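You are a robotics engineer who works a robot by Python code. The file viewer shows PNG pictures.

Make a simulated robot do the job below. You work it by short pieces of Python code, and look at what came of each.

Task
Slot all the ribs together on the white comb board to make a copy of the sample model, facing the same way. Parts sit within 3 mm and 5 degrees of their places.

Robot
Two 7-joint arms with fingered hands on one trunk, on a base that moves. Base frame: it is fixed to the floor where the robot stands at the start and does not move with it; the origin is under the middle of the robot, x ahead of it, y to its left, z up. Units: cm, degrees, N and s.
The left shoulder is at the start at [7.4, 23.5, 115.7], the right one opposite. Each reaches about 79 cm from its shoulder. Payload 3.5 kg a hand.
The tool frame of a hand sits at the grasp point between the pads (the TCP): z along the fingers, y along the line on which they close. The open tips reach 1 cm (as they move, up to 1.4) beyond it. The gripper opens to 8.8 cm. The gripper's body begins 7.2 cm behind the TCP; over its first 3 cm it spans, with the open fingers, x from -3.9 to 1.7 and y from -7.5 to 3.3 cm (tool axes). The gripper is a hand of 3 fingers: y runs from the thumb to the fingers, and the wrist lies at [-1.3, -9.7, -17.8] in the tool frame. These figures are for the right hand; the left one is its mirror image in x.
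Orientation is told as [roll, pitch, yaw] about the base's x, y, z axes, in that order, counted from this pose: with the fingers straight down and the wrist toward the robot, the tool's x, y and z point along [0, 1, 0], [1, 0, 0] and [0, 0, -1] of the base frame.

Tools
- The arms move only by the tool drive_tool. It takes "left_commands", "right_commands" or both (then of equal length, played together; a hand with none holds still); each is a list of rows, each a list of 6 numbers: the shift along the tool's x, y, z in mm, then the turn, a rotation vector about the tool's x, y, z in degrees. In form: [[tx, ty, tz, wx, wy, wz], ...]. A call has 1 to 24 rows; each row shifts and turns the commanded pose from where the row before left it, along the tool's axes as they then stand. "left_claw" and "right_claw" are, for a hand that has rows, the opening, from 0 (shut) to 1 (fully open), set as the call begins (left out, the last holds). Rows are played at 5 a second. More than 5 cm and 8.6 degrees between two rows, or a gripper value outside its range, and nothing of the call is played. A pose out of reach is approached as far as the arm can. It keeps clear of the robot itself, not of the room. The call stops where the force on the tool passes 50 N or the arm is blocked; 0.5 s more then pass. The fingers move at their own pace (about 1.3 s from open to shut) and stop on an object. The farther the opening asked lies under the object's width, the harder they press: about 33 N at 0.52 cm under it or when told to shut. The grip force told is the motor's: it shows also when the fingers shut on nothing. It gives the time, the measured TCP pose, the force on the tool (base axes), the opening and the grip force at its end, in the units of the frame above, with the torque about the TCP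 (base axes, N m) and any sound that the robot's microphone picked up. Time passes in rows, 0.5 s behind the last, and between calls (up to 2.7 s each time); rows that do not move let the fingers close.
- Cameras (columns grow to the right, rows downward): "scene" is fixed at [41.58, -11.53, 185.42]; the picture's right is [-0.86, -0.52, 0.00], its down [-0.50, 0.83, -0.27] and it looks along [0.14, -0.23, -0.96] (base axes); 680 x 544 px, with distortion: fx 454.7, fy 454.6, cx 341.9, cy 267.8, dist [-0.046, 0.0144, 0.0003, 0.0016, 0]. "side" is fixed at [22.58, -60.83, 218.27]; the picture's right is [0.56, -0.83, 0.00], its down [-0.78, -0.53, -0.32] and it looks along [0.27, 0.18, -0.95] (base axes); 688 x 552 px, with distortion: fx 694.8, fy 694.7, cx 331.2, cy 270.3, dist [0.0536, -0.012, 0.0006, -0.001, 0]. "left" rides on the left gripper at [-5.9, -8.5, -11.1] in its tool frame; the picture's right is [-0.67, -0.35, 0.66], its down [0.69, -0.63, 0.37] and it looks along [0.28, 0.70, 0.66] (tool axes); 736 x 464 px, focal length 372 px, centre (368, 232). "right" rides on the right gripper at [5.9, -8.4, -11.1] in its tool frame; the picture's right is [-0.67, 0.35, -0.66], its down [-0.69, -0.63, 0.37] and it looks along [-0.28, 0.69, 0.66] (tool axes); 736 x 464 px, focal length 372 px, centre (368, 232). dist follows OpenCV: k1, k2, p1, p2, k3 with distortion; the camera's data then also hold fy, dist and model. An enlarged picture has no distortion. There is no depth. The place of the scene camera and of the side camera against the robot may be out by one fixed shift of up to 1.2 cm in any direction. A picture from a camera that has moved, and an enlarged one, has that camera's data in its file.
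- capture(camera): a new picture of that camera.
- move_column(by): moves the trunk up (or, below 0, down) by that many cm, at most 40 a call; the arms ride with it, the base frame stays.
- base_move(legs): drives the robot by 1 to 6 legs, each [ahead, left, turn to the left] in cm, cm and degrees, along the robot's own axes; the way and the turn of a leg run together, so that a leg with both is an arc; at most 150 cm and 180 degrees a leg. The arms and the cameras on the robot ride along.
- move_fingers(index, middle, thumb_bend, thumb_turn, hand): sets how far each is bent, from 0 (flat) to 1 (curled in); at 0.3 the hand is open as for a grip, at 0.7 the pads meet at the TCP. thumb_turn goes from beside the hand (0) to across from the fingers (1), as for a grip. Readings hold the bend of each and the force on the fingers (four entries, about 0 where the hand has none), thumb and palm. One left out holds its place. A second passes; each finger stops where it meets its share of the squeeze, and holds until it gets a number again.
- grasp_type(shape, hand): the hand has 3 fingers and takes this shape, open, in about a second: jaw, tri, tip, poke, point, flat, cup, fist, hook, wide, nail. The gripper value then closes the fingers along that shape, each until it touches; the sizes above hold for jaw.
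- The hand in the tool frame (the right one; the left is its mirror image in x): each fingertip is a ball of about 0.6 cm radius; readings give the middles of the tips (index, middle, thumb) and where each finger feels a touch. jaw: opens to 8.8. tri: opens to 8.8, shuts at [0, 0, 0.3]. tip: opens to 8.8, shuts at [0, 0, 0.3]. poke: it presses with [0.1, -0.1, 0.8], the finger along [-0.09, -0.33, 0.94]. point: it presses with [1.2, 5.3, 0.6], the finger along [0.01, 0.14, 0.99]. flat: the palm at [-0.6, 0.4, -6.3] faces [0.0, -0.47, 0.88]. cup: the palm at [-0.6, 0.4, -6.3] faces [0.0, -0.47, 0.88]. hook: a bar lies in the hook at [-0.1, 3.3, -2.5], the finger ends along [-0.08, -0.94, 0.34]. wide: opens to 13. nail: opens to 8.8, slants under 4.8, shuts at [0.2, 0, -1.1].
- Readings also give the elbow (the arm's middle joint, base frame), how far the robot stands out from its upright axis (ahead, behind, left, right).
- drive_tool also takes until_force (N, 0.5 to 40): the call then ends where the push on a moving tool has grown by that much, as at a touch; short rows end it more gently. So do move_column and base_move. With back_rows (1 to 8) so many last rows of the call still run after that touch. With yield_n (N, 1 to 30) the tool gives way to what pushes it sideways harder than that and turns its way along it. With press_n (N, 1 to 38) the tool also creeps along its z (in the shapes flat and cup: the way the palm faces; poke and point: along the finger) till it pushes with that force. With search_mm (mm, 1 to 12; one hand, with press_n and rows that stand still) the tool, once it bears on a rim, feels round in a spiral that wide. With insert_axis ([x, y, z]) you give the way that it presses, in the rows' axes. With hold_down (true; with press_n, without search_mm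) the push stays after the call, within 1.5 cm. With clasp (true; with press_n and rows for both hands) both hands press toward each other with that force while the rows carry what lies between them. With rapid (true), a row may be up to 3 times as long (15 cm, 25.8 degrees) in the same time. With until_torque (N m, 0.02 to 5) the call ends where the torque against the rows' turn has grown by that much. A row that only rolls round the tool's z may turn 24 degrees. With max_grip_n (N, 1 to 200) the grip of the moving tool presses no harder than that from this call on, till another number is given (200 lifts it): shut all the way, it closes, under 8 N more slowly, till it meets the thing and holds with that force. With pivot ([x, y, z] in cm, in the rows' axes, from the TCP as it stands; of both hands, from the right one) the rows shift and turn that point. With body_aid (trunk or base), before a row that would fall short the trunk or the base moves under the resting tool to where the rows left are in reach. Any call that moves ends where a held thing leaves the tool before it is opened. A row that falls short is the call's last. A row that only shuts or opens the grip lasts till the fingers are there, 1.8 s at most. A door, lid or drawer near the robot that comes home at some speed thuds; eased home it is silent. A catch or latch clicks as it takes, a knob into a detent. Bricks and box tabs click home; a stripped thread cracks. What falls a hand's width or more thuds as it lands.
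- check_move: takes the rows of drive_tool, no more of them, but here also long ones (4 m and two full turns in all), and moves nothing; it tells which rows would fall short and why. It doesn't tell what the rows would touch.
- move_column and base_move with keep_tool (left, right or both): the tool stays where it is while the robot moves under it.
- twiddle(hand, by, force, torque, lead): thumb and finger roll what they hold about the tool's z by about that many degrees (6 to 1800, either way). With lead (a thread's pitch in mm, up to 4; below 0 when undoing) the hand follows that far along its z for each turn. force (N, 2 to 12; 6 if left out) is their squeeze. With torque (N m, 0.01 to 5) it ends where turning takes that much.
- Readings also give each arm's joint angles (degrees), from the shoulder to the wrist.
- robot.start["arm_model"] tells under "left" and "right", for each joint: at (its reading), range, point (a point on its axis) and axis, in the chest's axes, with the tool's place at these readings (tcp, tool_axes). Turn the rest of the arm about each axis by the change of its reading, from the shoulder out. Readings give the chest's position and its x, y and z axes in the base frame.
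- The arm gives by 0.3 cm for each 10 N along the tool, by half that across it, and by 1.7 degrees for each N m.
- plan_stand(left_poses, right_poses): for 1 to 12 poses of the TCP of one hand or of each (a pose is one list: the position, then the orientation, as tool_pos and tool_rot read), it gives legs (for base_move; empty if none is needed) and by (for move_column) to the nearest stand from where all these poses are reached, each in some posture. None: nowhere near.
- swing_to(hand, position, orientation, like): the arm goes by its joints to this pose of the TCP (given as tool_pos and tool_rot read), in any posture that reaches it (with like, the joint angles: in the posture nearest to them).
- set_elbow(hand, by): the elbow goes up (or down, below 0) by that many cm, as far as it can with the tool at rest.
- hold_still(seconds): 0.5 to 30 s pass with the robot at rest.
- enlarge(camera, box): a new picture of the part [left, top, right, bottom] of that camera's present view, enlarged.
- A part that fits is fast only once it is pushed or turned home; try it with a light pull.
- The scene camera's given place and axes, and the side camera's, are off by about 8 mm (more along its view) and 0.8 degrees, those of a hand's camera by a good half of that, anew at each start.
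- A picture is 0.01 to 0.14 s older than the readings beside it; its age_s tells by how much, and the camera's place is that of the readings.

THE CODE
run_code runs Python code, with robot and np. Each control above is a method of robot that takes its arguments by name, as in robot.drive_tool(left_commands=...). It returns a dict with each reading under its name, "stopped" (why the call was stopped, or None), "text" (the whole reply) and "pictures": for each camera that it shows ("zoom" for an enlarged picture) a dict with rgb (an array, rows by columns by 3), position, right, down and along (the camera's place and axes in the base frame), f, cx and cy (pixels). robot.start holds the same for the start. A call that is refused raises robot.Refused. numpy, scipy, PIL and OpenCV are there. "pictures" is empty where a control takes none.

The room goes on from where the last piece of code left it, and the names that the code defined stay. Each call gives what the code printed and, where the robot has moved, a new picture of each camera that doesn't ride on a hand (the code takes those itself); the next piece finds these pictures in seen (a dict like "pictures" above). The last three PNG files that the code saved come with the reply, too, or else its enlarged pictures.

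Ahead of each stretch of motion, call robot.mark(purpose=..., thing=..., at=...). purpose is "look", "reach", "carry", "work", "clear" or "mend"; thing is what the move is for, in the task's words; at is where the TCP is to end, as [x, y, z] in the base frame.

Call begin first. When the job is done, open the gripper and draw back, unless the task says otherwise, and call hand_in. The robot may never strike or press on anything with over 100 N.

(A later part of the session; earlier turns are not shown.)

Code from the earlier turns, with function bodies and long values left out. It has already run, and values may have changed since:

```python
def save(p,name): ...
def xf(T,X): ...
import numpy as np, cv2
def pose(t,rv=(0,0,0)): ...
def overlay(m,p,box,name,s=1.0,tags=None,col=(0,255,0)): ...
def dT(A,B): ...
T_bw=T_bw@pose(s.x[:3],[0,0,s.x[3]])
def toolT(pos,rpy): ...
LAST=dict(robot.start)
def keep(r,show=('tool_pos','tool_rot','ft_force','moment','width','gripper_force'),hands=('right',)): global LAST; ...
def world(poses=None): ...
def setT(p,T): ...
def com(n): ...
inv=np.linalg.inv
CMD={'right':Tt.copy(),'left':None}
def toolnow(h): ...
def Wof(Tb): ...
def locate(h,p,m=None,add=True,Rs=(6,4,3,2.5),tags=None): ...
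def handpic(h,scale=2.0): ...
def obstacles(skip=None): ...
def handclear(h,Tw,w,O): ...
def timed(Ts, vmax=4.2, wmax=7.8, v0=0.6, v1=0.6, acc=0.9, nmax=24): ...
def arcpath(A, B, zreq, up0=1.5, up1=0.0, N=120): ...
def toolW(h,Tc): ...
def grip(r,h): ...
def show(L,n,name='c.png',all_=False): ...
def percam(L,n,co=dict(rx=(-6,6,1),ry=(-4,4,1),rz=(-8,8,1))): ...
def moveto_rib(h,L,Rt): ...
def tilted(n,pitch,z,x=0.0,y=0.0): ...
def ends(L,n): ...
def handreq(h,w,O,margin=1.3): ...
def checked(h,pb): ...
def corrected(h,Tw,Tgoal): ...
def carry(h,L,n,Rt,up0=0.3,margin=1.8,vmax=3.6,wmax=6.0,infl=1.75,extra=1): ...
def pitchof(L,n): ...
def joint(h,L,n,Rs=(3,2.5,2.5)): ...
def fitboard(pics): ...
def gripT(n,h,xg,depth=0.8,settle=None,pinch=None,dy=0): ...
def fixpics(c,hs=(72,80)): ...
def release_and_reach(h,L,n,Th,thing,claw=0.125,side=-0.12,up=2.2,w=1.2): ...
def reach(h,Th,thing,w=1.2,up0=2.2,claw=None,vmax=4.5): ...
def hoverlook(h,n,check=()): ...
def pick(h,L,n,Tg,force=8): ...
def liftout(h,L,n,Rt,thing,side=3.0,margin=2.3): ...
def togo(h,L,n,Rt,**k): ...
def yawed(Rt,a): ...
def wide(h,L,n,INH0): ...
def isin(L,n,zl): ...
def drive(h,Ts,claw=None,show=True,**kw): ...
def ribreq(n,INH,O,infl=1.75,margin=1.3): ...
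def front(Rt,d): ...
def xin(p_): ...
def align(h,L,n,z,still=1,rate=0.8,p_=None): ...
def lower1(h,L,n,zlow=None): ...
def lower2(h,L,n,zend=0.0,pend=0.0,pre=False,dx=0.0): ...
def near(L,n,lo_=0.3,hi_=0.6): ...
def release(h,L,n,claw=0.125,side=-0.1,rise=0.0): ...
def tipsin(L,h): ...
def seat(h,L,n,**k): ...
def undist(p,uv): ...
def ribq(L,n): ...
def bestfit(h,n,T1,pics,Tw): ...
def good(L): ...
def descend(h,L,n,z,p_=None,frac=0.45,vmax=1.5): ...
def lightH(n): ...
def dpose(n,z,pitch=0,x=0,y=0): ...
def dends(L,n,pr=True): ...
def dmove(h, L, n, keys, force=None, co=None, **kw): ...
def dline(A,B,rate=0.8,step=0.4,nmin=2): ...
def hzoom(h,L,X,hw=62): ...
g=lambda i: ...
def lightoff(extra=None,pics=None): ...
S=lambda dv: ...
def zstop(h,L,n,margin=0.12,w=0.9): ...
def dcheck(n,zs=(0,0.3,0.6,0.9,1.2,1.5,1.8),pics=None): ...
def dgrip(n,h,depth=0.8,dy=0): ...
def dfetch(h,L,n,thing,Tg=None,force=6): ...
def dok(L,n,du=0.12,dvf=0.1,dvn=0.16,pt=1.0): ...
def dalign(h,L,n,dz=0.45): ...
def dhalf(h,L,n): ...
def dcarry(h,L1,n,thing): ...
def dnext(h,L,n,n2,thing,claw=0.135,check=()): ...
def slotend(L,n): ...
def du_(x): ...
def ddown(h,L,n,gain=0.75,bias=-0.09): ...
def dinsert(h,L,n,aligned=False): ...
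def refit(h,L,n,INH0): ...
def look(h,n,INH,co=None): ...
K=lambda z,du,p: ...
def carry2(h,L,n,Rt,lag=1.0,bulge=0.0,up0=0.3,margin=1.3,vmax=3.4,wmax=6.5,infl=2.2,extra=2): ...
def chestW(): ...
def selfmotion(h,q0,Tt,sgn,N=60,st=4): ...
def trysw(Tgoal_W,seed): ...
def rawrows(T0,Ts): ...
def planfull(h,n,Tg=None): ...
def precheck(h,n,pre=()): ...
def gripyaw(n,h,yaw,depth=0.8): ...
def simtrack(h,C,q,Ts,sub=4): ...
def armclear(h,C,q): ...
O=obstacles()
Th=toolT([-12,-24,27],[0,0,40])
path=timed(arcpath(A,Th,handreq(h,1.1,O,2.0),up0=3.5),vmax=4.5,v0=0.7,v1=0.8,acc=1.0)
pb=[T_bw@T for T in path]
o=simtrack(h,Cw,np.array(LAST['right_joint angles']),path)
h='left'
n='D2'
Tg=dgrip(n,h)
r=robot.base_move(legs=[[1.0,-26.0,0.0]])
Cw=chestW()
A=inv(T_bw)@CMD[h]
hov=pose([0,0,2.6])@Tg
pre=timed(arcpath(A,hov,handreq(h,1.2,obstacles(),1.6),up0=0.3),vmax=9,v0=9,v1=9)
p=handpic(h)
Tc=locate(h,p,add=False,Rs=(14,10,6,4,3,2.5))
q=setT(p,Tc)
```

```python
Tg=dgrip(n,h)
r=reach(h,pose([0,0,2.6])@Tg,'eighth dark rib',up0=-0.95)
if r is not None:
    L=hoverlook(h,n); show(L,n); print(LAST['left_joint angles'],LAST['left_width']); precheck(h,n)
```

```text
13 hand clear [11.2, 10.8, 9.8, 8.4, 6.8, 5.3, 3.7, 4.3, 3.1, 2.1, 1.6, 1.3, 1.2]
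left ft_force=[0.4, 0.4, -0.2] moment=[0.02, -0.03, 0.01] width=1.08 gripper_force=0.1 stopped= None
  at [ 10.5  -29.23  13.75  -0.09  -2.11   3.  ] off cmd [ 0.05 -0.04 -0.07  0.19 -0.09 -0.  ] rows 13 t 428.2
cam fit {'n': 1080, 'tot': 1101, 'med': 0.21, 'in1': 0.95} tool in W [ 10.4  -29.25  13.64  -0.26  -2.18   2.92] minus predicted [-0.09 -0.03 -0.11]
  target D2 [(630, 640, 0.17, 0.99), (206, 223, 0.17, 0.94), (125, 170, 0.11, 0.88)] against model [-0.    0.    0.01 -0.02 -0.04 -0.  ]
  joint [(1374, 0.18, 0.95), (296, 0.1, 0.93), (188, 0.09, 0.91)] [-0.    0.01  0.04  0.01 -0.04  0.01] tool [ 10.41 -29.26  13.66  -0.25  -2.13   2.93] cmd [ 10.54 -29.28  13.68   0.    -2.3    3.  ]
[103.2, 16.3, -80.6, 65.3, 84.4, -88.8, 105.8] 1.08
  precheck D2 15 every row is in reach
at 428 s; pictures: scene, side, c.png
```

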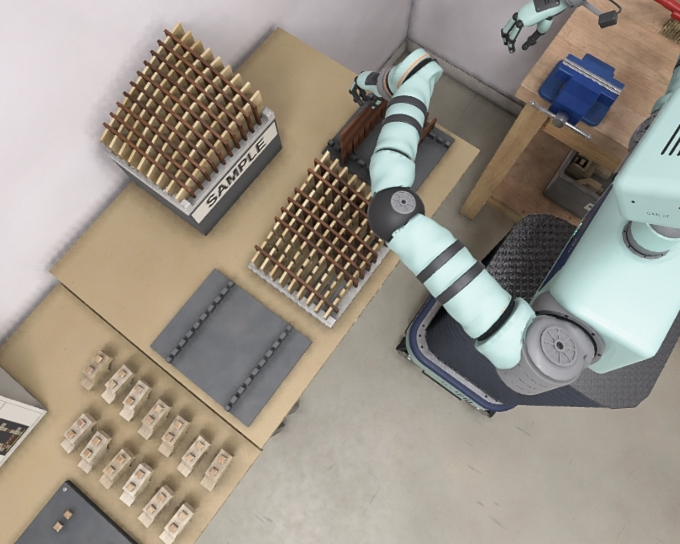

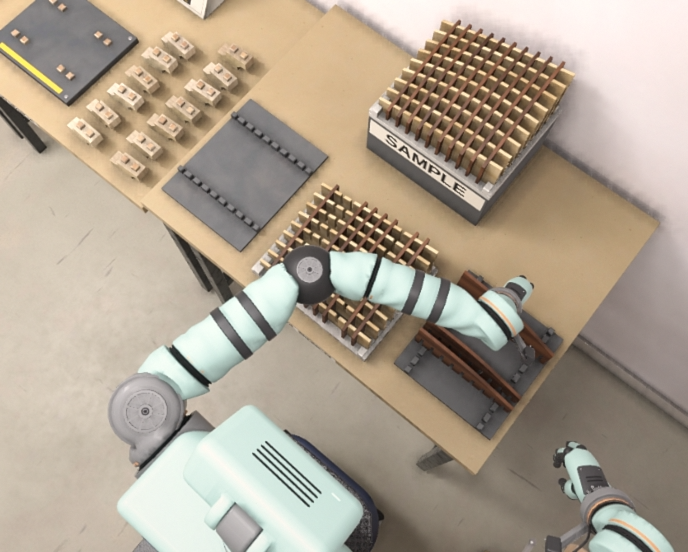

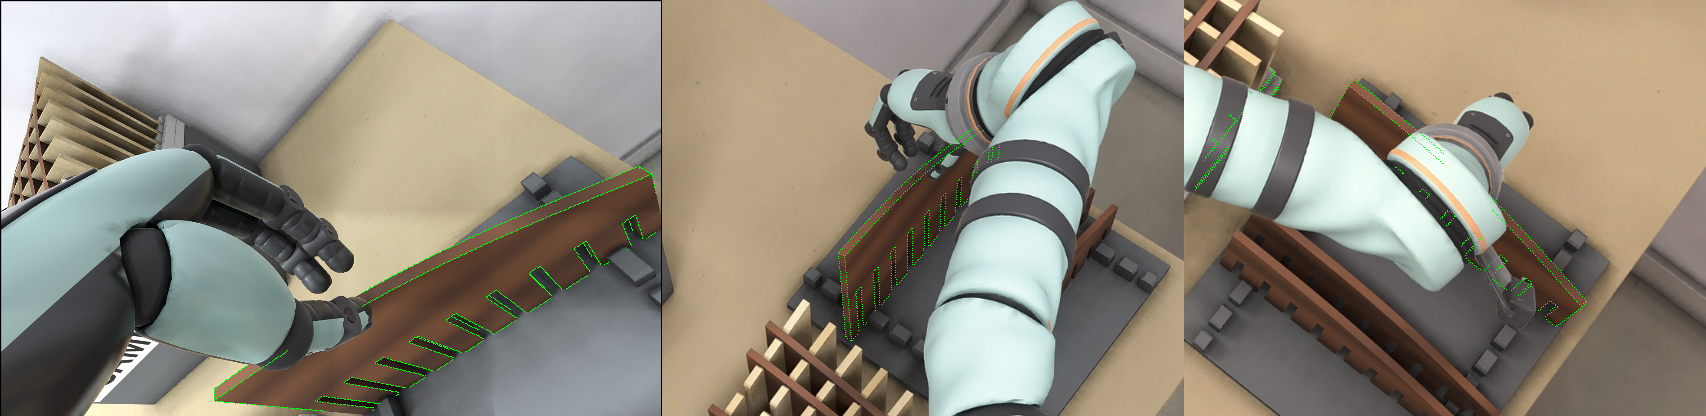

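```python
L,ok=dfetch(h,L,n,'eighth dark rib',force=7.5); print(ok,LAST['left_joint angles'])
if L.get('pics'): show(L,n)
```

```text
left ft_force=[-0.2, 0.7, 0.2] moment=[-0.02, 0.02, -0.06] width=1.08 gripper_force=0.0 stopped= None
  at [ 10.81 -29.39  11.31   0.17  -2.62   2.91] off cmd [-0.09  0.15 -0.18 -0.15 -0.08  0.16] rows 4 t 429.6
left ft_force=[-0.4, 0.3, 0.2] moment=[0.01, -0.03, 0.0] width=0.36 gripper_force=7.5 stopped= None
  at [ 10.8  -29.4   11.31   0.15  -2.58   2.91] off cmd [-0.1   0.14 -0.18 -0.12 -0.1   0.16] rows 2 t 430.7
  ff [2.1, 1.9, 0.1, 0.1, 4.0, 0.0] tips [[-0.52, 0.6, 0.35], [0.94, 0.66, 0.25], [0.02, -0.93, 0.23]] touch [[-0.54, 0.22, 0.31], [0.89, 0.28, 0.31], [-0.01, -0.44, 0.33]]
7 rib clear [0.0, 0.1, 1.6, 3.7, 4.8, 4.4, 4.3]
left ft_force=[0.6, -0.7, -0.1] moment=[0.01, -0.04, 0.04] width=0.38 gripper_force=7.4 stopped= None
  at [ 10.01 -27.99  19.69   0.34  -2.61  -2.3 ] off cmd [-0.1  -0.07 -0.11  0.    0.24 -0.18] rows 7 t 432.6
  ff [4.0, 2.3, 0.1, 0.0, 6.4, 0.1] tips [[-0.52, 0.6, 0.35], [0.94, 0.66, 0.25], [0.09, -0.83, 0.19]] touch [[-0.48, 0.18, 0.3], [0.98, 0.29, 0.36], [0.01, -0.45, 0.13]]
  look q [0.98, 0.87, 0.71] tool [  9.95 -28.    19.68   0.2   -2.46  -2.28] moved in hand [ 0.03  0.08 -0.04 -0.78  0.64  2.05] 
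  rib against home [  9.4  -23.2    8.16   1.33   1.8   86.76]
  tips in rib [[0.65, -0.73, 10.44], [2.11, -0.76, 10.55], [1.24, 0.72, 10.49]]
20 rib clear [4.2, 4.0, 3.5, 2.8, 2.1, 2.3, 2.3, 2.2, 2.1, 2.1, 2.3, 2.3, 2.4, 2.7, 2.5, 2.4, 2.3, 1.8, 1.1, 0.9] hand clear 11.6
left ft_force=[0.1, 0.2, -1.5] moment=[0.01, 0.0, 0.04] width=0.43 gripper_force=7.4 stopped= None
  at [  1.27  -6.31  25.09   0.54  -4.64 -89.33] off cmd [-0.01  0.08 -0.07 -0.03  0.09  0.06] rows 22 t 437.1
  ff [3.8, 2.3, 0.0, 0.0, 5.9, 0.0] tips [[-0.52, 0.6, 0.35], [0.9, 0.64, 0.38], [-0.11, -0.79, 0.2]] touch [[-0.51, 0.22, 0.26], [0.86, 0.15, 0.26], [0.04, -0.42, 0.17]]
  look q [0.96, 0.86, 0.84] tool [  1.16  -6.36  25.02   0.53  -4.61 -89.38] moved in hand [ 0.02  0.03 -0.01 -0.02 -0.04  1.75] 
  rib against home [ 0.03 -0.29 13.47 -0.17 -0.05  1.45]
  ends against home (along, across, up): [[0.03, -0.57, 13.46], [0.02, -0.01, 13.48]]
  far (du,dv,dz) [ 0.02 -0.05 13.48] near [ 0.03 -0.53 13.46] roll,pitch,yaw [-0.17 -0.05  1.45]
  tips in rib [[0.61, -0.75, 10.45], [2.03, -0.81, 10.43], [1.04, 0.65, 10.49]]
True [79.3, 58.8, -40.9, 88.6, 144.5, -98.3, -10.7]
at 437 s; pictures: scene, side, c.png
```

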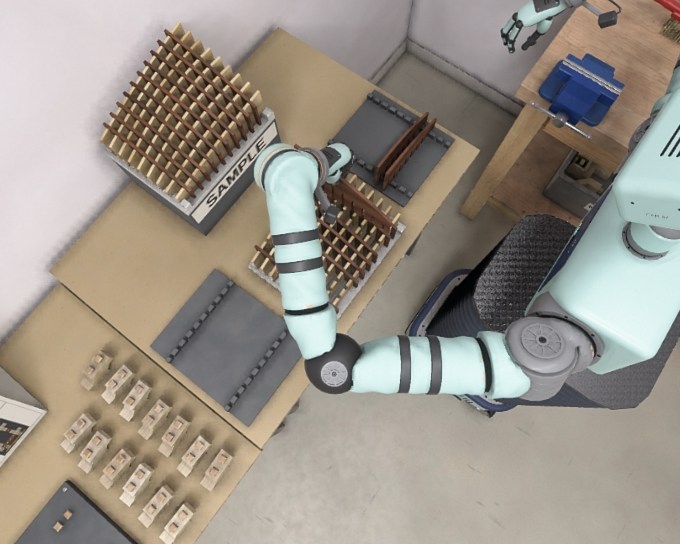

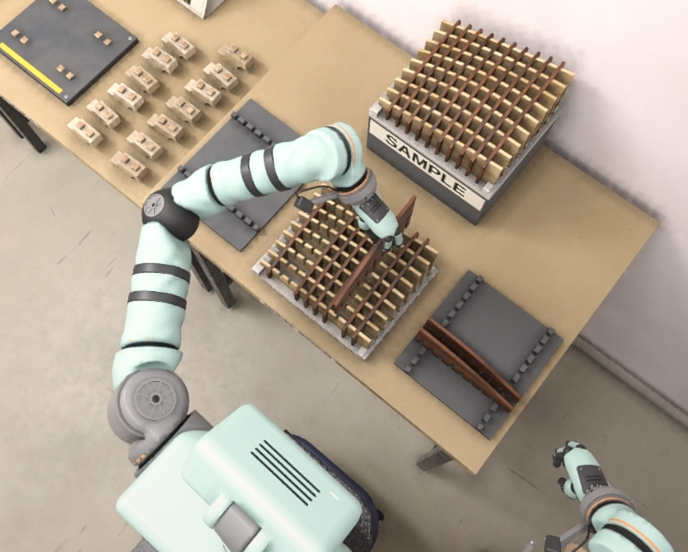

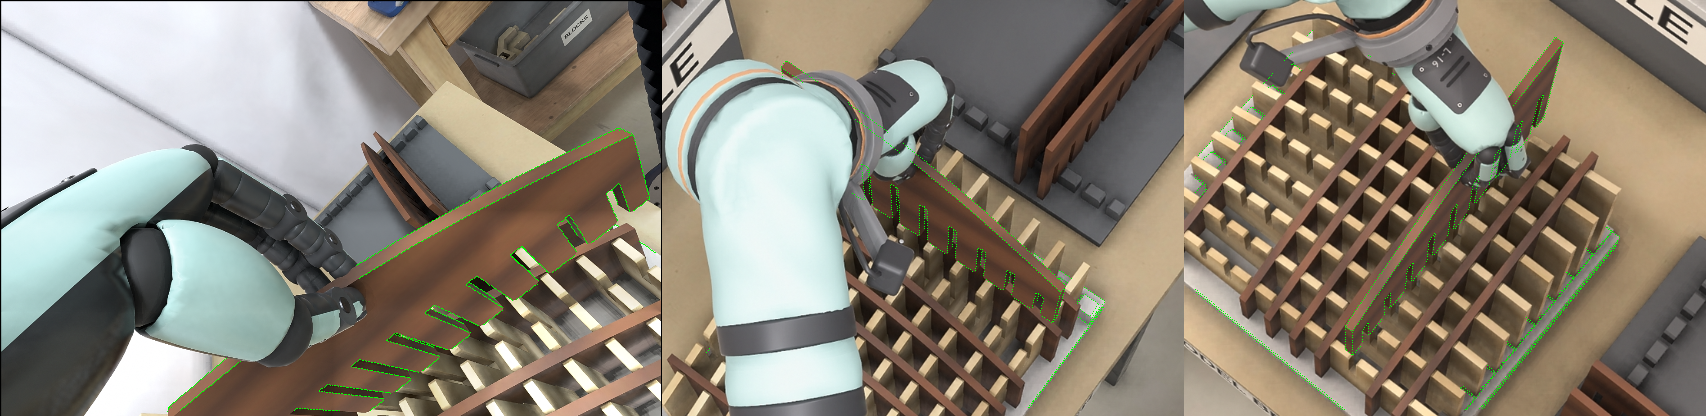

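```python
L,ok=dinsert(h,L,n); print(ok); tipsin(L,h); show(L,n)
```

```text
left ft_force=[0.0, -0.2, -0.1] moment=[-0.02, -0.03, -0.01] width=0.44 gripper_force=7.5 stopped= None
  at [  1.31  -5.94  24.58   0.48  -4.61 -90.83] off cmd [ 0.04 -0.06 -0.13 -0.17  0.08  0.12] rows 3 t 437.8
  ff [3.8, 2.2, 0.0, 0.0, 6.0, 0.1] tips [[-0.52, 0.6, 0.35], [0.9, 0.64, 0.38], [-0.11, -0.79, 0.2]] touch [[-0.46, 0.15, 0.31], [0.8, 0.18, 0.15], [-0.05, -0.46, 0.24]]
  look q [0.97, 0.83, 0.88] tool [  1.17  -6.16  24.48   0.35  -4.49 -90.89] moved in hand [-0.02  0.01  0.    0.02 -0.25  0.1 ] 
  rib against home [ 0.03 -0.03 12.93 -0.03 -0.11  0.02]
  far (du,dv,dz) [ 0.03 -0.03 12.95] near [ 0.03 -0.04 12.91] roll,pitch,yaw [-0.03 -0.11  0.02]
left ft_force=[-0.7, 0.5, -0.5] moment=[0.02, -0.03, 0.0] width=0.44 gripper_force=7.7 stopped= None
  at [  1.34  -5.87  18.29   0.42  -4.55 -90.78] off cmd [ 0.08 -0.11 -0.09 -0.14  0.13  0.06] rows 15 t 441.2
  ff [3.9, 2.2, 0.1, 0.0, 6.0, 0.0] tips [[-0.52, 0.6, 0.35], [0.9, 0.64, 0.38], [-0.11, -0.79, 0.2]] touch [[-0.57, 0.19, 0.3], [0.96, 0.23, 0.16], [0.05, -0.42, 0.18]]
  look q [0.93, 0.86, 0.89] tool [  1.24  -6.06  18.2    0.37  -4.53 -90.88] moved in hand [-0.01  0.01  0.01 -0.    0.28  0.12] 
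  rib against home [ 0.04  0.08  6.67 -0.07  0.14  0.15]
  far (du,dv,dz) [0.04 0.1  6.64] near [0.04 0.05 6.69] roll,pitch,yaw [-0.07  0.14  0.15]
stop at 1.8 slot ends [[0.06, 0.1, 6.65], [0.05, 0.06, 6.69]]
left ft_force=[0.0, -1.1, -0.3] moment=[0.04, -0.01, -0.03] width=0.26 gripper_force=7.1 stopped= None
  at [  1.25  -5.93  13.49   0.46  -4.58 -90.81] off cmd [ 0.06 -0.14 -0.16 -0.24  0.05 -0.08] rows 15 t 444.7
  ff [4.3, 2.4, 0.1, 0.0, 5.7, 0.0] tips [[-0.52, 0.6, 0.35], [1.01, 0.58, 0.28], [0.07, -0.74, 0.15]] touch [[-0.5, 0.11, 0.27], [1.01, 0.13, 0.33], [-0.11, -0.38, 0.29]]
  look q [0.96, 0.85, 0.97] tool [  1.16  -6.09  13.28   0.31  -4.45 -90.87] moved in hand [ 0.03 -0.   -0.04 -0.69 -0.33 -0.33] 
  rib against home [ 0.04 -0.06  1.69 -0.68 -0.13 -0.17]
  far (du,dv,dz) [ 0.04 -0.09  1.72] near [ 0.04 -0.04  1.67] roll,pitch,yaw [-0.68 -0.13 -0.17]
True
  tips in rib [[0.62, -0.77, 10.47], [2.15, -0.76, 10.55], [1.22, 0.58, 10.59]]
at 445 s; pictures: scene, side, c.png
```

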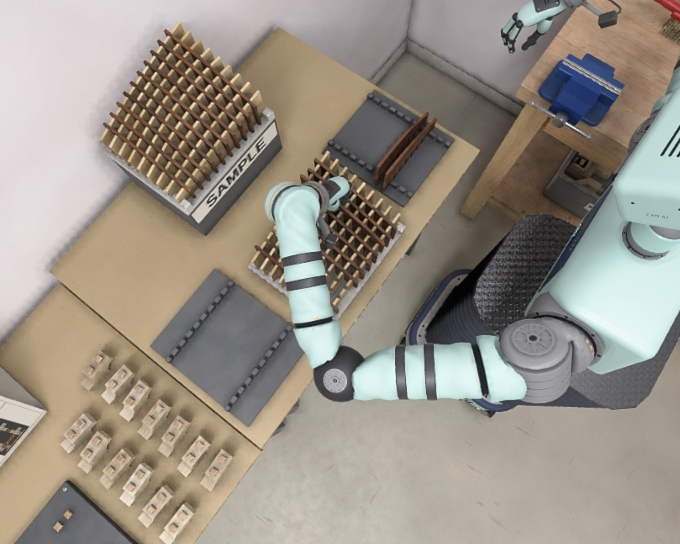

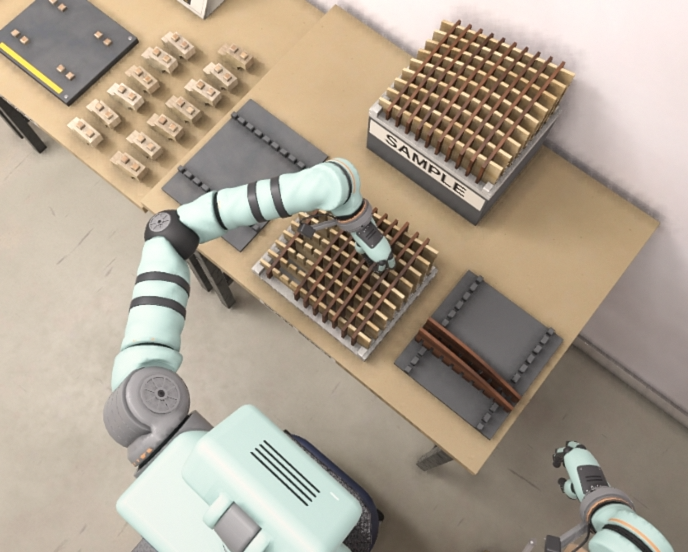

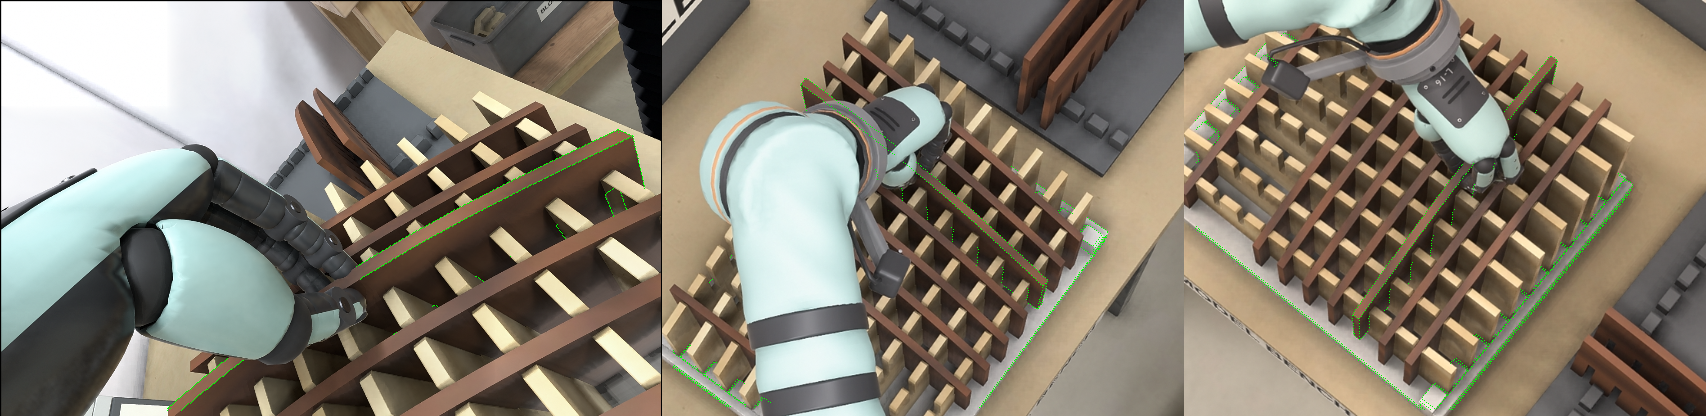

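```python
L2=dnext(h,L,n,'D6','ninth dark rib')
if L2 is not None: L=L2; n='D6'; print(LAST['left_joint angles'],LAST['left_width']); precheck(h,n)
show(L,n)
```

```text
left ft_force=[-0.3, 1.0, -0.4] moment=[0.0, -0.01, -0.05] width=1.12 gripper_force=0.1 stopped= None
  at [  1.13  -5.86  13.83   0.39  -4.55 -90.84] off cmd [-0.07 -0.2  -0.2  -0.21 -0.02 -0.06] rows 4 t 446.4
  ff [0.1, 0.1, 0.1, 0.1, 0.1, 0.0] tips [[-0.45, 1.2, 0.38], [0.98, 1.22, 0.37], [0.0, -1.23, 0.26]] touch None
  placed D2 [(110, 115, 0.15, 0.84), (118, 119, 0.14, 0.92)] against home [-0.    0.01  0.01  0.12  0.1   0.07]
17 hand clear [1.1, 2.5, 2.9, 2.6, 2.3, 1.9, 1.7, 2.2, 3.4, 2.8, 2.4, 2.0, 1.8, 1.6, 1.5, 1.3, 1.3]
left ft_force=[0.2, 0.2, 0.5] moment=[0.03, 0.02, 0.0] width=1.12 gripper_force=0.0 stopped= None
  at [  0.43 -29.19  11.19   0.15  -2.31   3.2 ] off cmd [ 0.09 -0.   -0.1  -0.01  0.15 -0.2 ] rows 17 t 450.1
cam fit {'n': 1724, 'tot': 1755, 'med': 0.19, 'in1': 0.92} tool in W [  0.34 -29.24  11.1    0.1   -2.19   3.16] minus predicted [-0.09 -0.05 -0.09]
  target D6 [(405, 420, 0.18, 0.98), (161, 170, 0.2, 0.84), (145, 151, 0.1, 0.86)] against model [-0.   -0.    0.02 -0.08  0.08 -0.06]
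  placed D2 [(85, 117, 0.08, 0.91), (110, 120, 0.19, 0.81)] against home [-0.01  0.02 -0.    0.16  0.01  0.06]
  joint [(2167, 0.18, 0.92), (222, 0.19, 0.81), (228, 0.1, 0.84)] [-0.    0.    0.03 -0.07  0.1  -0.07] tool [  0.34 -29.24  11.11   0.1   -2.18   3.16] cmd [  0.43 -29.28  11.08  -0.    -2.3    3.  ]
grip clear 0.25
[92.5, 18.6, -72.2, 91.7, 82.9, -114.2, 130.4] 1.12
  precheck D6 15 every row is in reach
at 450 s; pictures: scene, side, c.png
```

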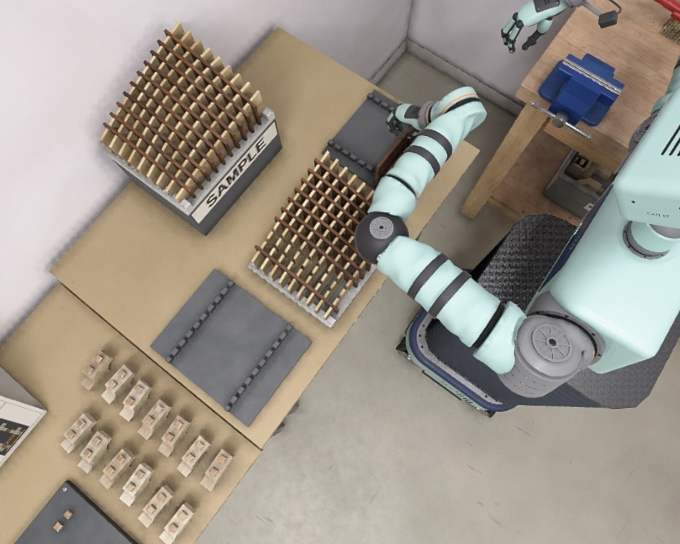

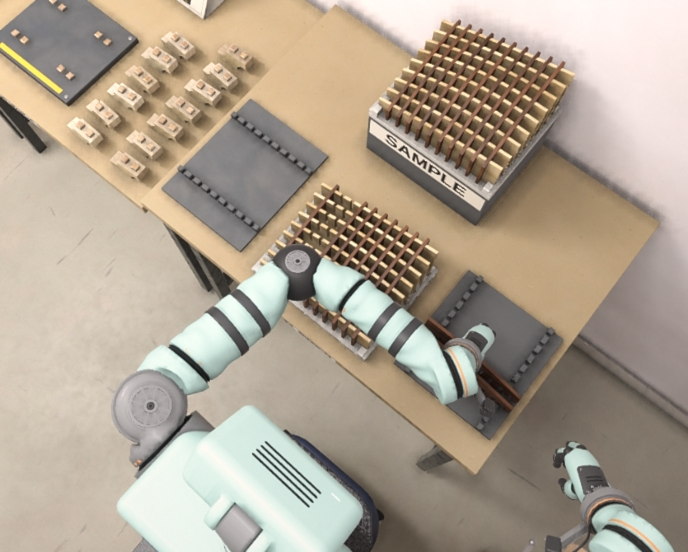

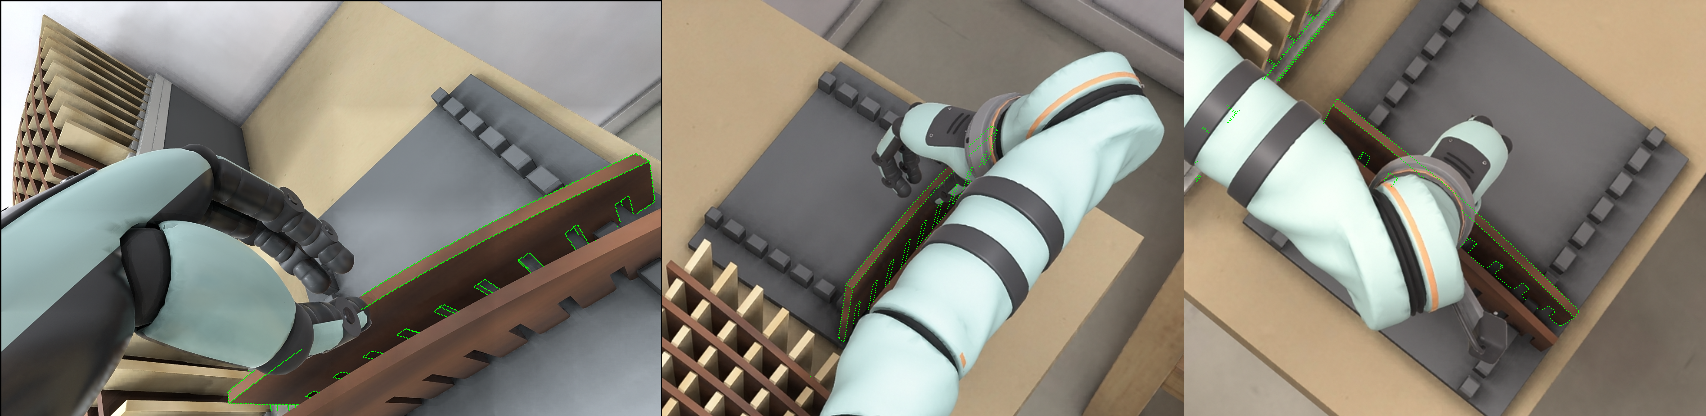

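```python
L,ok=dfetch(h,L,n,'ninth dark rib',Tg=dgrip(n,h,0.7),force=7.5); print(ok,LAST['left_joint angles'])
if L.get('pics'): show(L,n)
```

```text
left ft_force=[-0.1, 0.0, 0.4] moment=[0.02, -0.01, 0.03] width=1.12 gripper_force=0.1 stopped= None
  at [  0.61 -29.17   8.54  -0.16  -2.52   2.56] off cmd [ 0.14  0.09  0.05 -0.1  -0.08  0.29] rows 4 t 451.5
left ft_force=[0.2, -0.4, 0.2] moment=[-0.01, 0.0, -0.02] width=0.27 gripper_force=7.3 stopped= None
  at [  0.61 -29.16   8.54  -0.16  -2.56   2.57] off cmd [ 0.15  0.09  0.05 -0.14 -0.08  0.28] rows 2 t 452.9
  ff [4.8, 2.6, 0.0, 0.0, 7.4, 0.0] tips [[-0.58, 0.58, 0.28], [1.02, 0.66, 0.4], [-0.04, -0.75, 0.25]] touch [[-0.59, 0.18, 0.31], [0.98, 0.26, 0.26], [-0.09, -0.29, 0.19]]
8 rib clear [0.0, 0.1, 1.6, 1.7, 1.8, 2.1, 2.7, 3.2]
left ft_force=[0.5, -0.5, -0.8] moment=[-0.04, -0.02, -0.01] width=0.22 gripper_force=7.5 stopped= None
  at [  0.62 -27.7   19.64  -0.14  -2.51  -1.13] off cmd [ 0.09  0.07 -0.21 -0.09 -0.05  0.05] rows 8 t 455.0
  ff [4.5, 2.5, 0.0, 0.0, 7.1, 0.0] tips [[-0.58, 0.58, 0.28], [1.02, 0.66, 0.4], [0.0, -0.78, 0.29]] touch [[-0.58, 0.23, 0.25], [0.96, 0.31, 0.26], [-0.02, -0.3, 0.28]]
  look q [0.97, 0.86, 0.85] tool [  0.42 -27.69  19.55  -0.39  -2.45  -1.15] moved in hand [-0.08  0.07  0.09 -0.72  0.65  0.19] 
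  rib against home [  0.35 -35.15  10.66  -1.59   0.23  85.96]
  tips in rib [[0.76, -0.72, 7.85], [2.36, -0.72, 7.75], [1.27, 0.67, 7.81]]
20 rib clear [3.6, 3.9, 3.4, 3.4, 3.4, 3.7, 3.6, 3.6, 3.6, 3.6, 3.5, 3.5, 3.4, 3.1, 2.9, 2.7, 2.3, 1.7, 1.1, 0.9] hand clear 8.1
left ft_force=[0.2, 0.5, -0.5] moment=[-0.02, -0.02, 0.03] width=0.22 gripper_force=7.5 stopped= None
  at [  1.25   5.75  19.19   1.03  -1.19 -87.18] off cmd [ 0.03  0.01 -0.02  0.37 -0.06  0.11] rows 22 t 460.3
  ff [5.1, 2.6, 0.0, 0.0, 7.8, 0.0] tips [[-0.58, 0.58, 0.28], [1.02, 0.66, 0.4], [0.03, -0.76, 0.2]] touch [[-0.51, 0.17, 0.31], [1.04, 0.23, 0.32], [-0.05, -0.28, 0.25]]
  look q [0.97, 0.73, 0.92] tool [  1.23   5.71  19.1    1.    -1.19 -87.16] moved in hand [-0.02 -0.01 -0.01  0.38  0.51  0.83] 
  rib against home [-0.14 -0.11 10.18  0.79  0.32  0.83]
  ends against home (along, across, up): [[-0.14, -0.27, 10.24], [-0.14, 0.04, 10.12]]
  far (du,dv,dz) [-0.14  0.02 10.13] near [-0.14 -0.25 10.23] roll,pitch,yaw [0.79 0.32 0.83]
  tips in rib [[0.77, -0.69, 7.86], [2.37, -0.72, 7.78], [1.33, 0.67, 7.91]]
True [58.8, 59.5, -18.9, 86.3, 143.1, -117.6, -12.2]
at 460 s; pictures: scene, side, c.png
```

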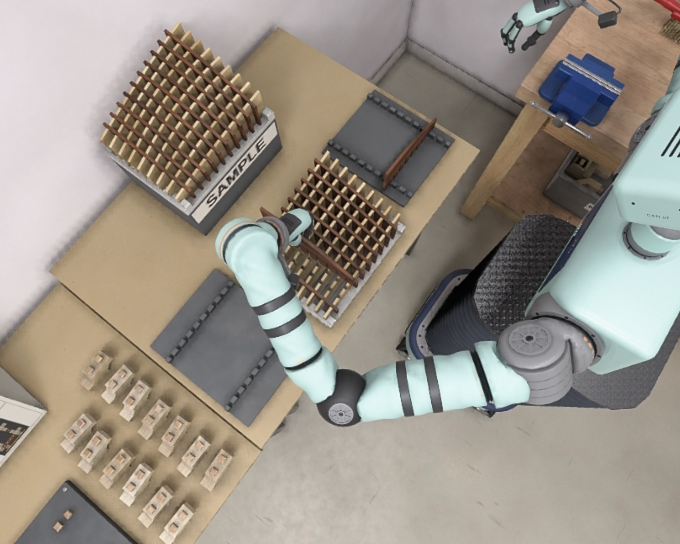

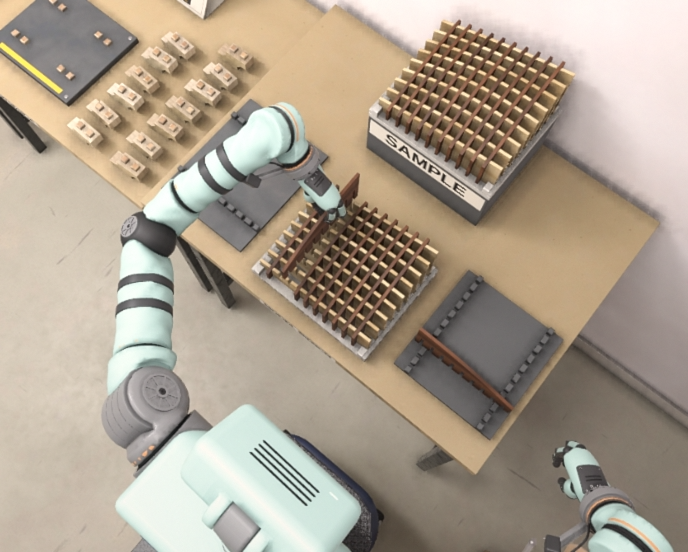

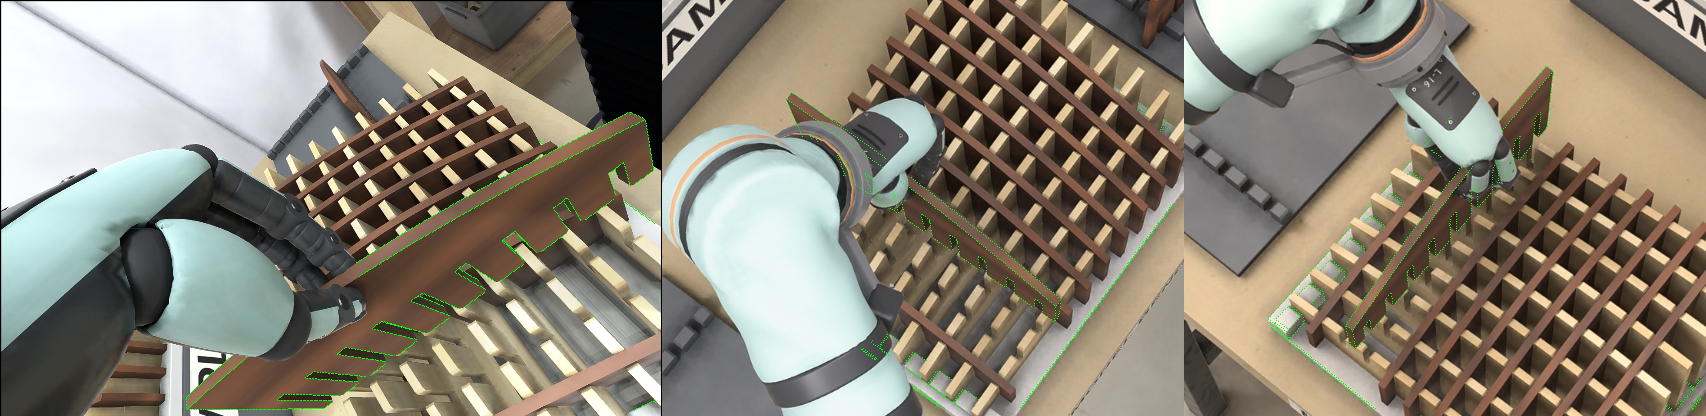

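```python
L,ok=dinsert(h,L,n); print(ok); tipsin(L,h); show(L,n); print(xf(inv(T_bw),LAST['left_elbow']).round(1))
```

```text
left ft_force=[0.4, -0.3, -0.5] moment=[0.02, 0.01, 0.0] width=0.22 gripper_force=7.4 stopped= None
  at [  1.36   6.01  18.77   1.42  -2.01 -87.73] off cmd [ 0.05 -0.04 -0.05  0.36  0.05 -0.18] rows 3 t 461.2
  ff [5.1, 2.5, 0.0, 0.0, 7.8, 0.0] tips [[-0.58, 0.58, 0.28], [1.02, 0.66, 0.4], [0.03, -0.76, 0.2]] touch [[-0.6, 0.22, 0.26], [0.98, 0.34, 0.3], [-0.01, -0.28, 0.29]]
  look q [0.97, 0.83, 0.89] tool [  1.32   5.91  18.75   1.42  -1.79 -87.64] moved in hand [-0.    0.   -0.    0.06 -0.02  0.02] 
  rib against home [ 0.01  0.02  9.82  0.27 -0.14  0.39]
  far (du,dv,dz) [0.01 0.09 9.84] near [ 0.01 -0.04  9.79] roll,pitch,yaw [ 0.27 -0.14  0.39]
left ft_force=[0.7, 0.0, -0.6] moment=[-0.01, -0.01, -0.01] width=0.23 gripper_force=7.9 stopped= None
  at [  1.37   6.03  14.05   1.21  -2.59 -88.25] off cmd [ 0.06 -0.05 -0.07  0.04 -0.02 -0.05] rows 12 t 463.9
  ff [4.9, 3.0, 0.0, 0.0, 8.0, 0.0] tips [[-0.58, 0.58, 0.28], [1.02, 0.66, 0.4], [-0.03, -0.7, 0.21]] touch [[-0.62, 0.19, 0.33], [1.03, 0.31, 0.3], [-0.03, -0.27, 0.28]]
  look q [0.94, 0.81, 0.93] tool [  1.33   5.82  14.05   1.13  -2.61 -88.16] moved in hand [ 0.03 -0.    0.    0.24  0.04 -0.79] 
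  rib against home [ 0.01 -0.12  5.12 -0.32  0.16 -0.93]
  far (du,dv,dz) [ 0.01 -0.28  5.1 ] near [0.01 0.04 5.15] roll,pitch,yaw [-0.32  0.16 -0.93]
left ft_force=[-0.6, 0.3, -0.8] moment=[-0.01, 0.0, 0.02] width=0.19 gripper_force=7.0 stopped= None
  at [  1.32   6.18  13.89   1.6   -2.32 -87.57] off cmd [ 0.08 -0.11 -0.2   0.04  0.23  0.06] rows 2 t 464.7
  ff [4.9, 2.9, 0.1, 0.0, 7.8, 0.0] tips [[-0.58, 0.58, 0.28], [1.02, 0.66, 0.4], [-0.03, -0.7, 0.21]] touch [[-0.59, 0.25, 0.25], [0.98, 0.26, 0.26], [-0.06, -0.24, 0.3]]
  look q [0.95, 0.77, 0.91] tool [  1.24   5.95  13.74   1.5   -2.27 -87.67] moved in hand [ 0.01  0.   -0.   -0.06 -0.31 -0.04] 
  rib against home [ 0.02  0.04  4.8  -0.02 -0.51 -0.46]
  far (du,dv,dz) [ 0.02 -0.04  4.89] near [0.02 0.12 4.72] roll,pitch,yaw [-0.02 -0.51 -0.46]
stop at 2.1 slot ends [[-0.02, -0.02, 4.87], [-0.0, 0.1, 4.74]]
left ft_force=[-1.0, -0.4, -1.7] moment=[0.0, 0.0, -0.01] width=0.19 gripper_force=7.5 stopped= None
  at [  1.37   6.16  11.02   1.05  -2.49 -87.27] off cmd [ 0.07 -0.12 -0.04 -0.17  0.17  0.24] rows 10 t 467.1
  ff [4.9, 3.1, 0.0, 0.0, 7.9, 0.1] tips [[-0.58, 0.58, 0.28], [1.02, 0.66, 0.4], [0.01, -0.74, 0.19]] touch [[-0.62, 0.19, 0.28], [1.11, 0.29, 0.27], [0.06, -0.36, 0.31]]
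  look q [0.92, 0.79, 0.96] tool [  1.33   5.93  10.96   0.97  -2.54 -87.19] moved in hand [-0.02  0.    0.   -0.07 -0.21  0.03] 
  rib against home [ 0.05 -0.04  2.03 -0.39 -0.19  0.02]
  far (du,dv,dz) [ 0.05 -0.04  2.06] near [ 0.05 -0.04  2.  ] roll,pitch,yaw [-0.39 -0.19  0.02]
True
  tips in rib [[0.76, -0.7, 7.86], [2.36, -0.71, 7.76], [1.28, 0.65, 7.91]]
[-24.8  24.1  18.8]
at 467 s; pictures: scene, side, c.png
```

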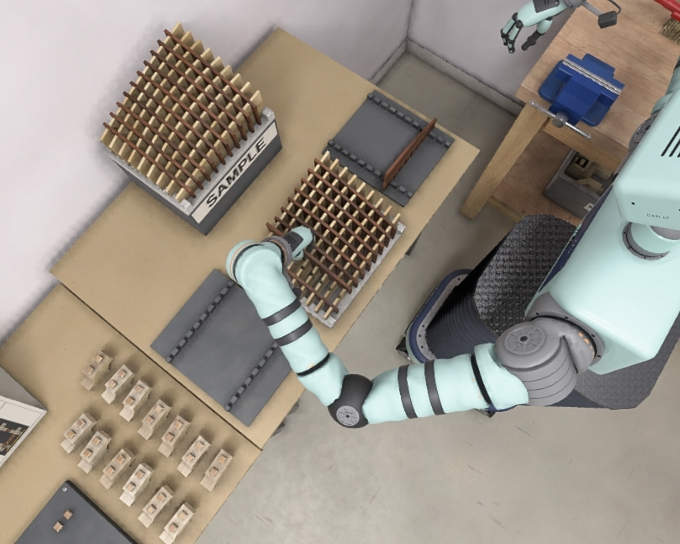

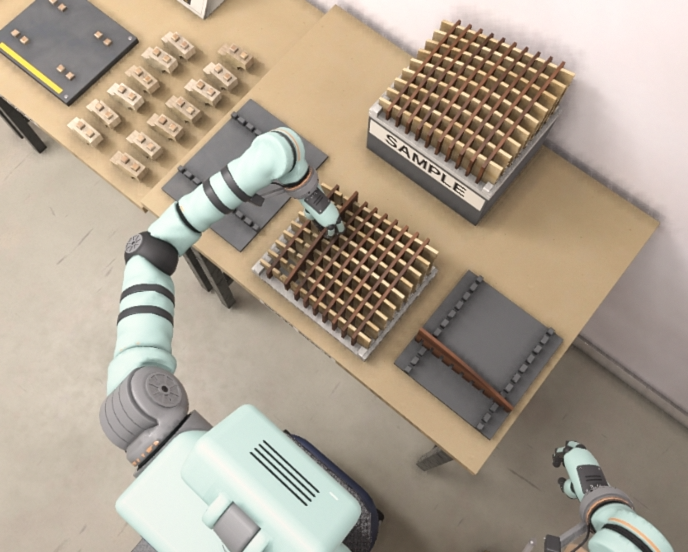

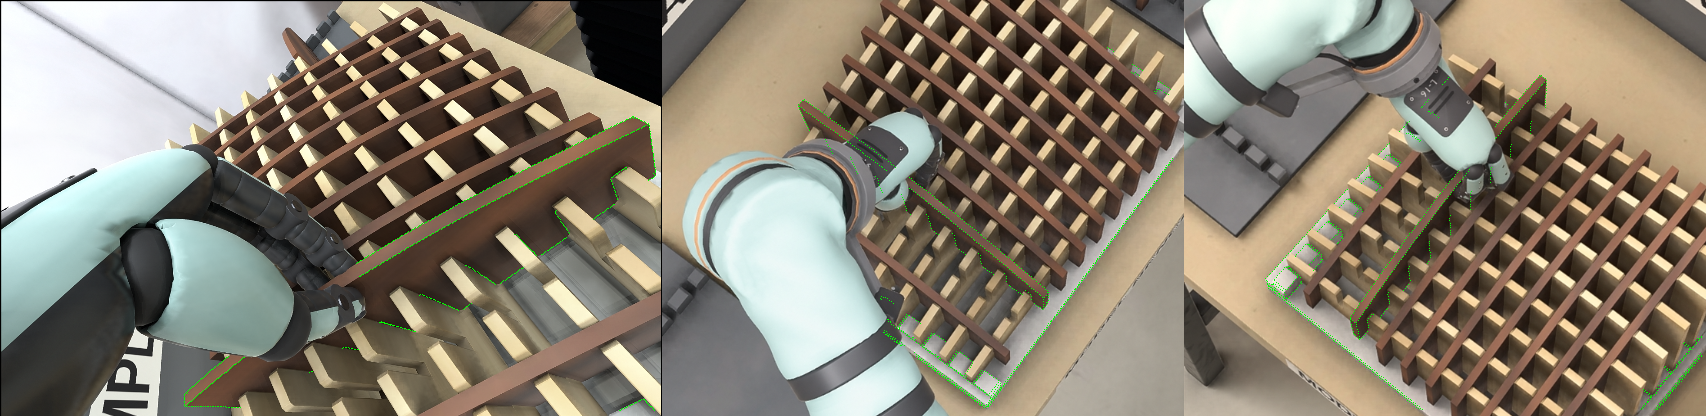

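```python
Cw=chestW(); cur=inv(T_bw)@CMD[h]; pl=planfull('left','D7'); up=cur.copy(); up[2,3]=17.5; hov=pl[0].copy(); hov[2,3]=17.5
o=simtrack('left',Cw,np.array(LAST['left_joint angles']),[up,hov]+pl); ac=min(armclear('left',Cw,x[:7]) for x in o); print('arm clear',round(ac,1),o[2].round(),o[-1].round())
if ac>4:
    L2=dnext(h,L,n,'D7','last dark rib')
    if L2 is not None: L=L2; n='D7'; print(LAST['left_joint angles'],LAST['left_width'],xf(inv(T_bw),LAST['left_elbow']).round(1)); precheck(h,n)
show(L,n)
```

```text
arm clear 8.6 [  84.   16.  -70.   94.   77. -119.  133.    0.    8.  -14.    0.   24.] [  46.   45.   -3.   81.  132. -129.  -17.    0.    9.  -24.   21.   16.]
left ft_force=[-0.1, 0.1, 0.4] moment=[0.01, -0.04, 0.02] width=1.08 gripper_force=0.0 stopped= None
  at [  1.33   6.12  11.35   0.97  -2.63 -87.12] off cmd [ 0.03 -0.09 -0.07 -0.31  0.09  0.09] rows 4 t 469.1
  ff [0.0, 0.0, 0.0, 0.0, 0.0, 0.0] tips [[-0.49, 1.25, 0.36], [0.99, 1.11, 0.23], [0.01, -1.29, 0.34]] touch None
  placed D6 [(118, 124, 0.23, 0.86), (117, 117, 0.22, 0.82)] against home [-0.02  0.01  0.05  0.06  0.05  0.02]
17 hand clear [0.9, 2.3, 2.8, 2.4, 2.0, 1.7, 1.6, 1.5, 1.5, 1.7, 3.5, 2.6, 2.1, 1.7, 1.5, 1.4, 1.3]
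left ft_force=[0.3, -0.2, -0.4] moment=[0.01, 0.0, 0.01] width=1.08 gripper_force=0.1 stopped= None
  at [ -1.97 -29.14  10.35   0.05  -2.43   2.88] off cmd [ 0.1   0.01 -0.15 -0.13  0.04  0.12] rows 17 t 473.5
cam fit {'n': 1607, 'tot': 1651, 'med': 0.18, 'in1': 0.91} tool in W [ -2.03 -29.24  10.23  -0.07  -2.34   2.92] minus predicted [-0.06 -0.1  -0.11]
  target D7 [(569, 584, 0.21, 0.97), (155, 168, 0.31, 0.89), (161, 166, 0.14, 0.83)] against model [ 0.   -0.01  0.02 -0.16 -0.03 -0.01]
  placed D6 [(130, 130, 0.12, 0.96), (110, 118, 0.15, 0.75)] against home [-0.02  0.01  0.02  0.06  0.07  0.05]
  joint [(2015, 0.2, 0.91), (225, 0.19, 0.89), (240, 0.13, 0.87)] [ 0.02 -0.    0.06 -0.16  0.   -0.04] tool [ -2.03 -29.21  10.26  -0.12  -2.32   2.88] cmd [ -1.97 -29.24  10.2   -0.    -2.3    3.  ]
grip clear 5.11
[79.2, 12.9, -60.1, 96.3, 78.5, -131.9, 132.9] 1.08 [-14.   -0.6  21.4]
  precheck D7 15 every row is in reach
at 473 s; pictures: scene, side, c.png
```

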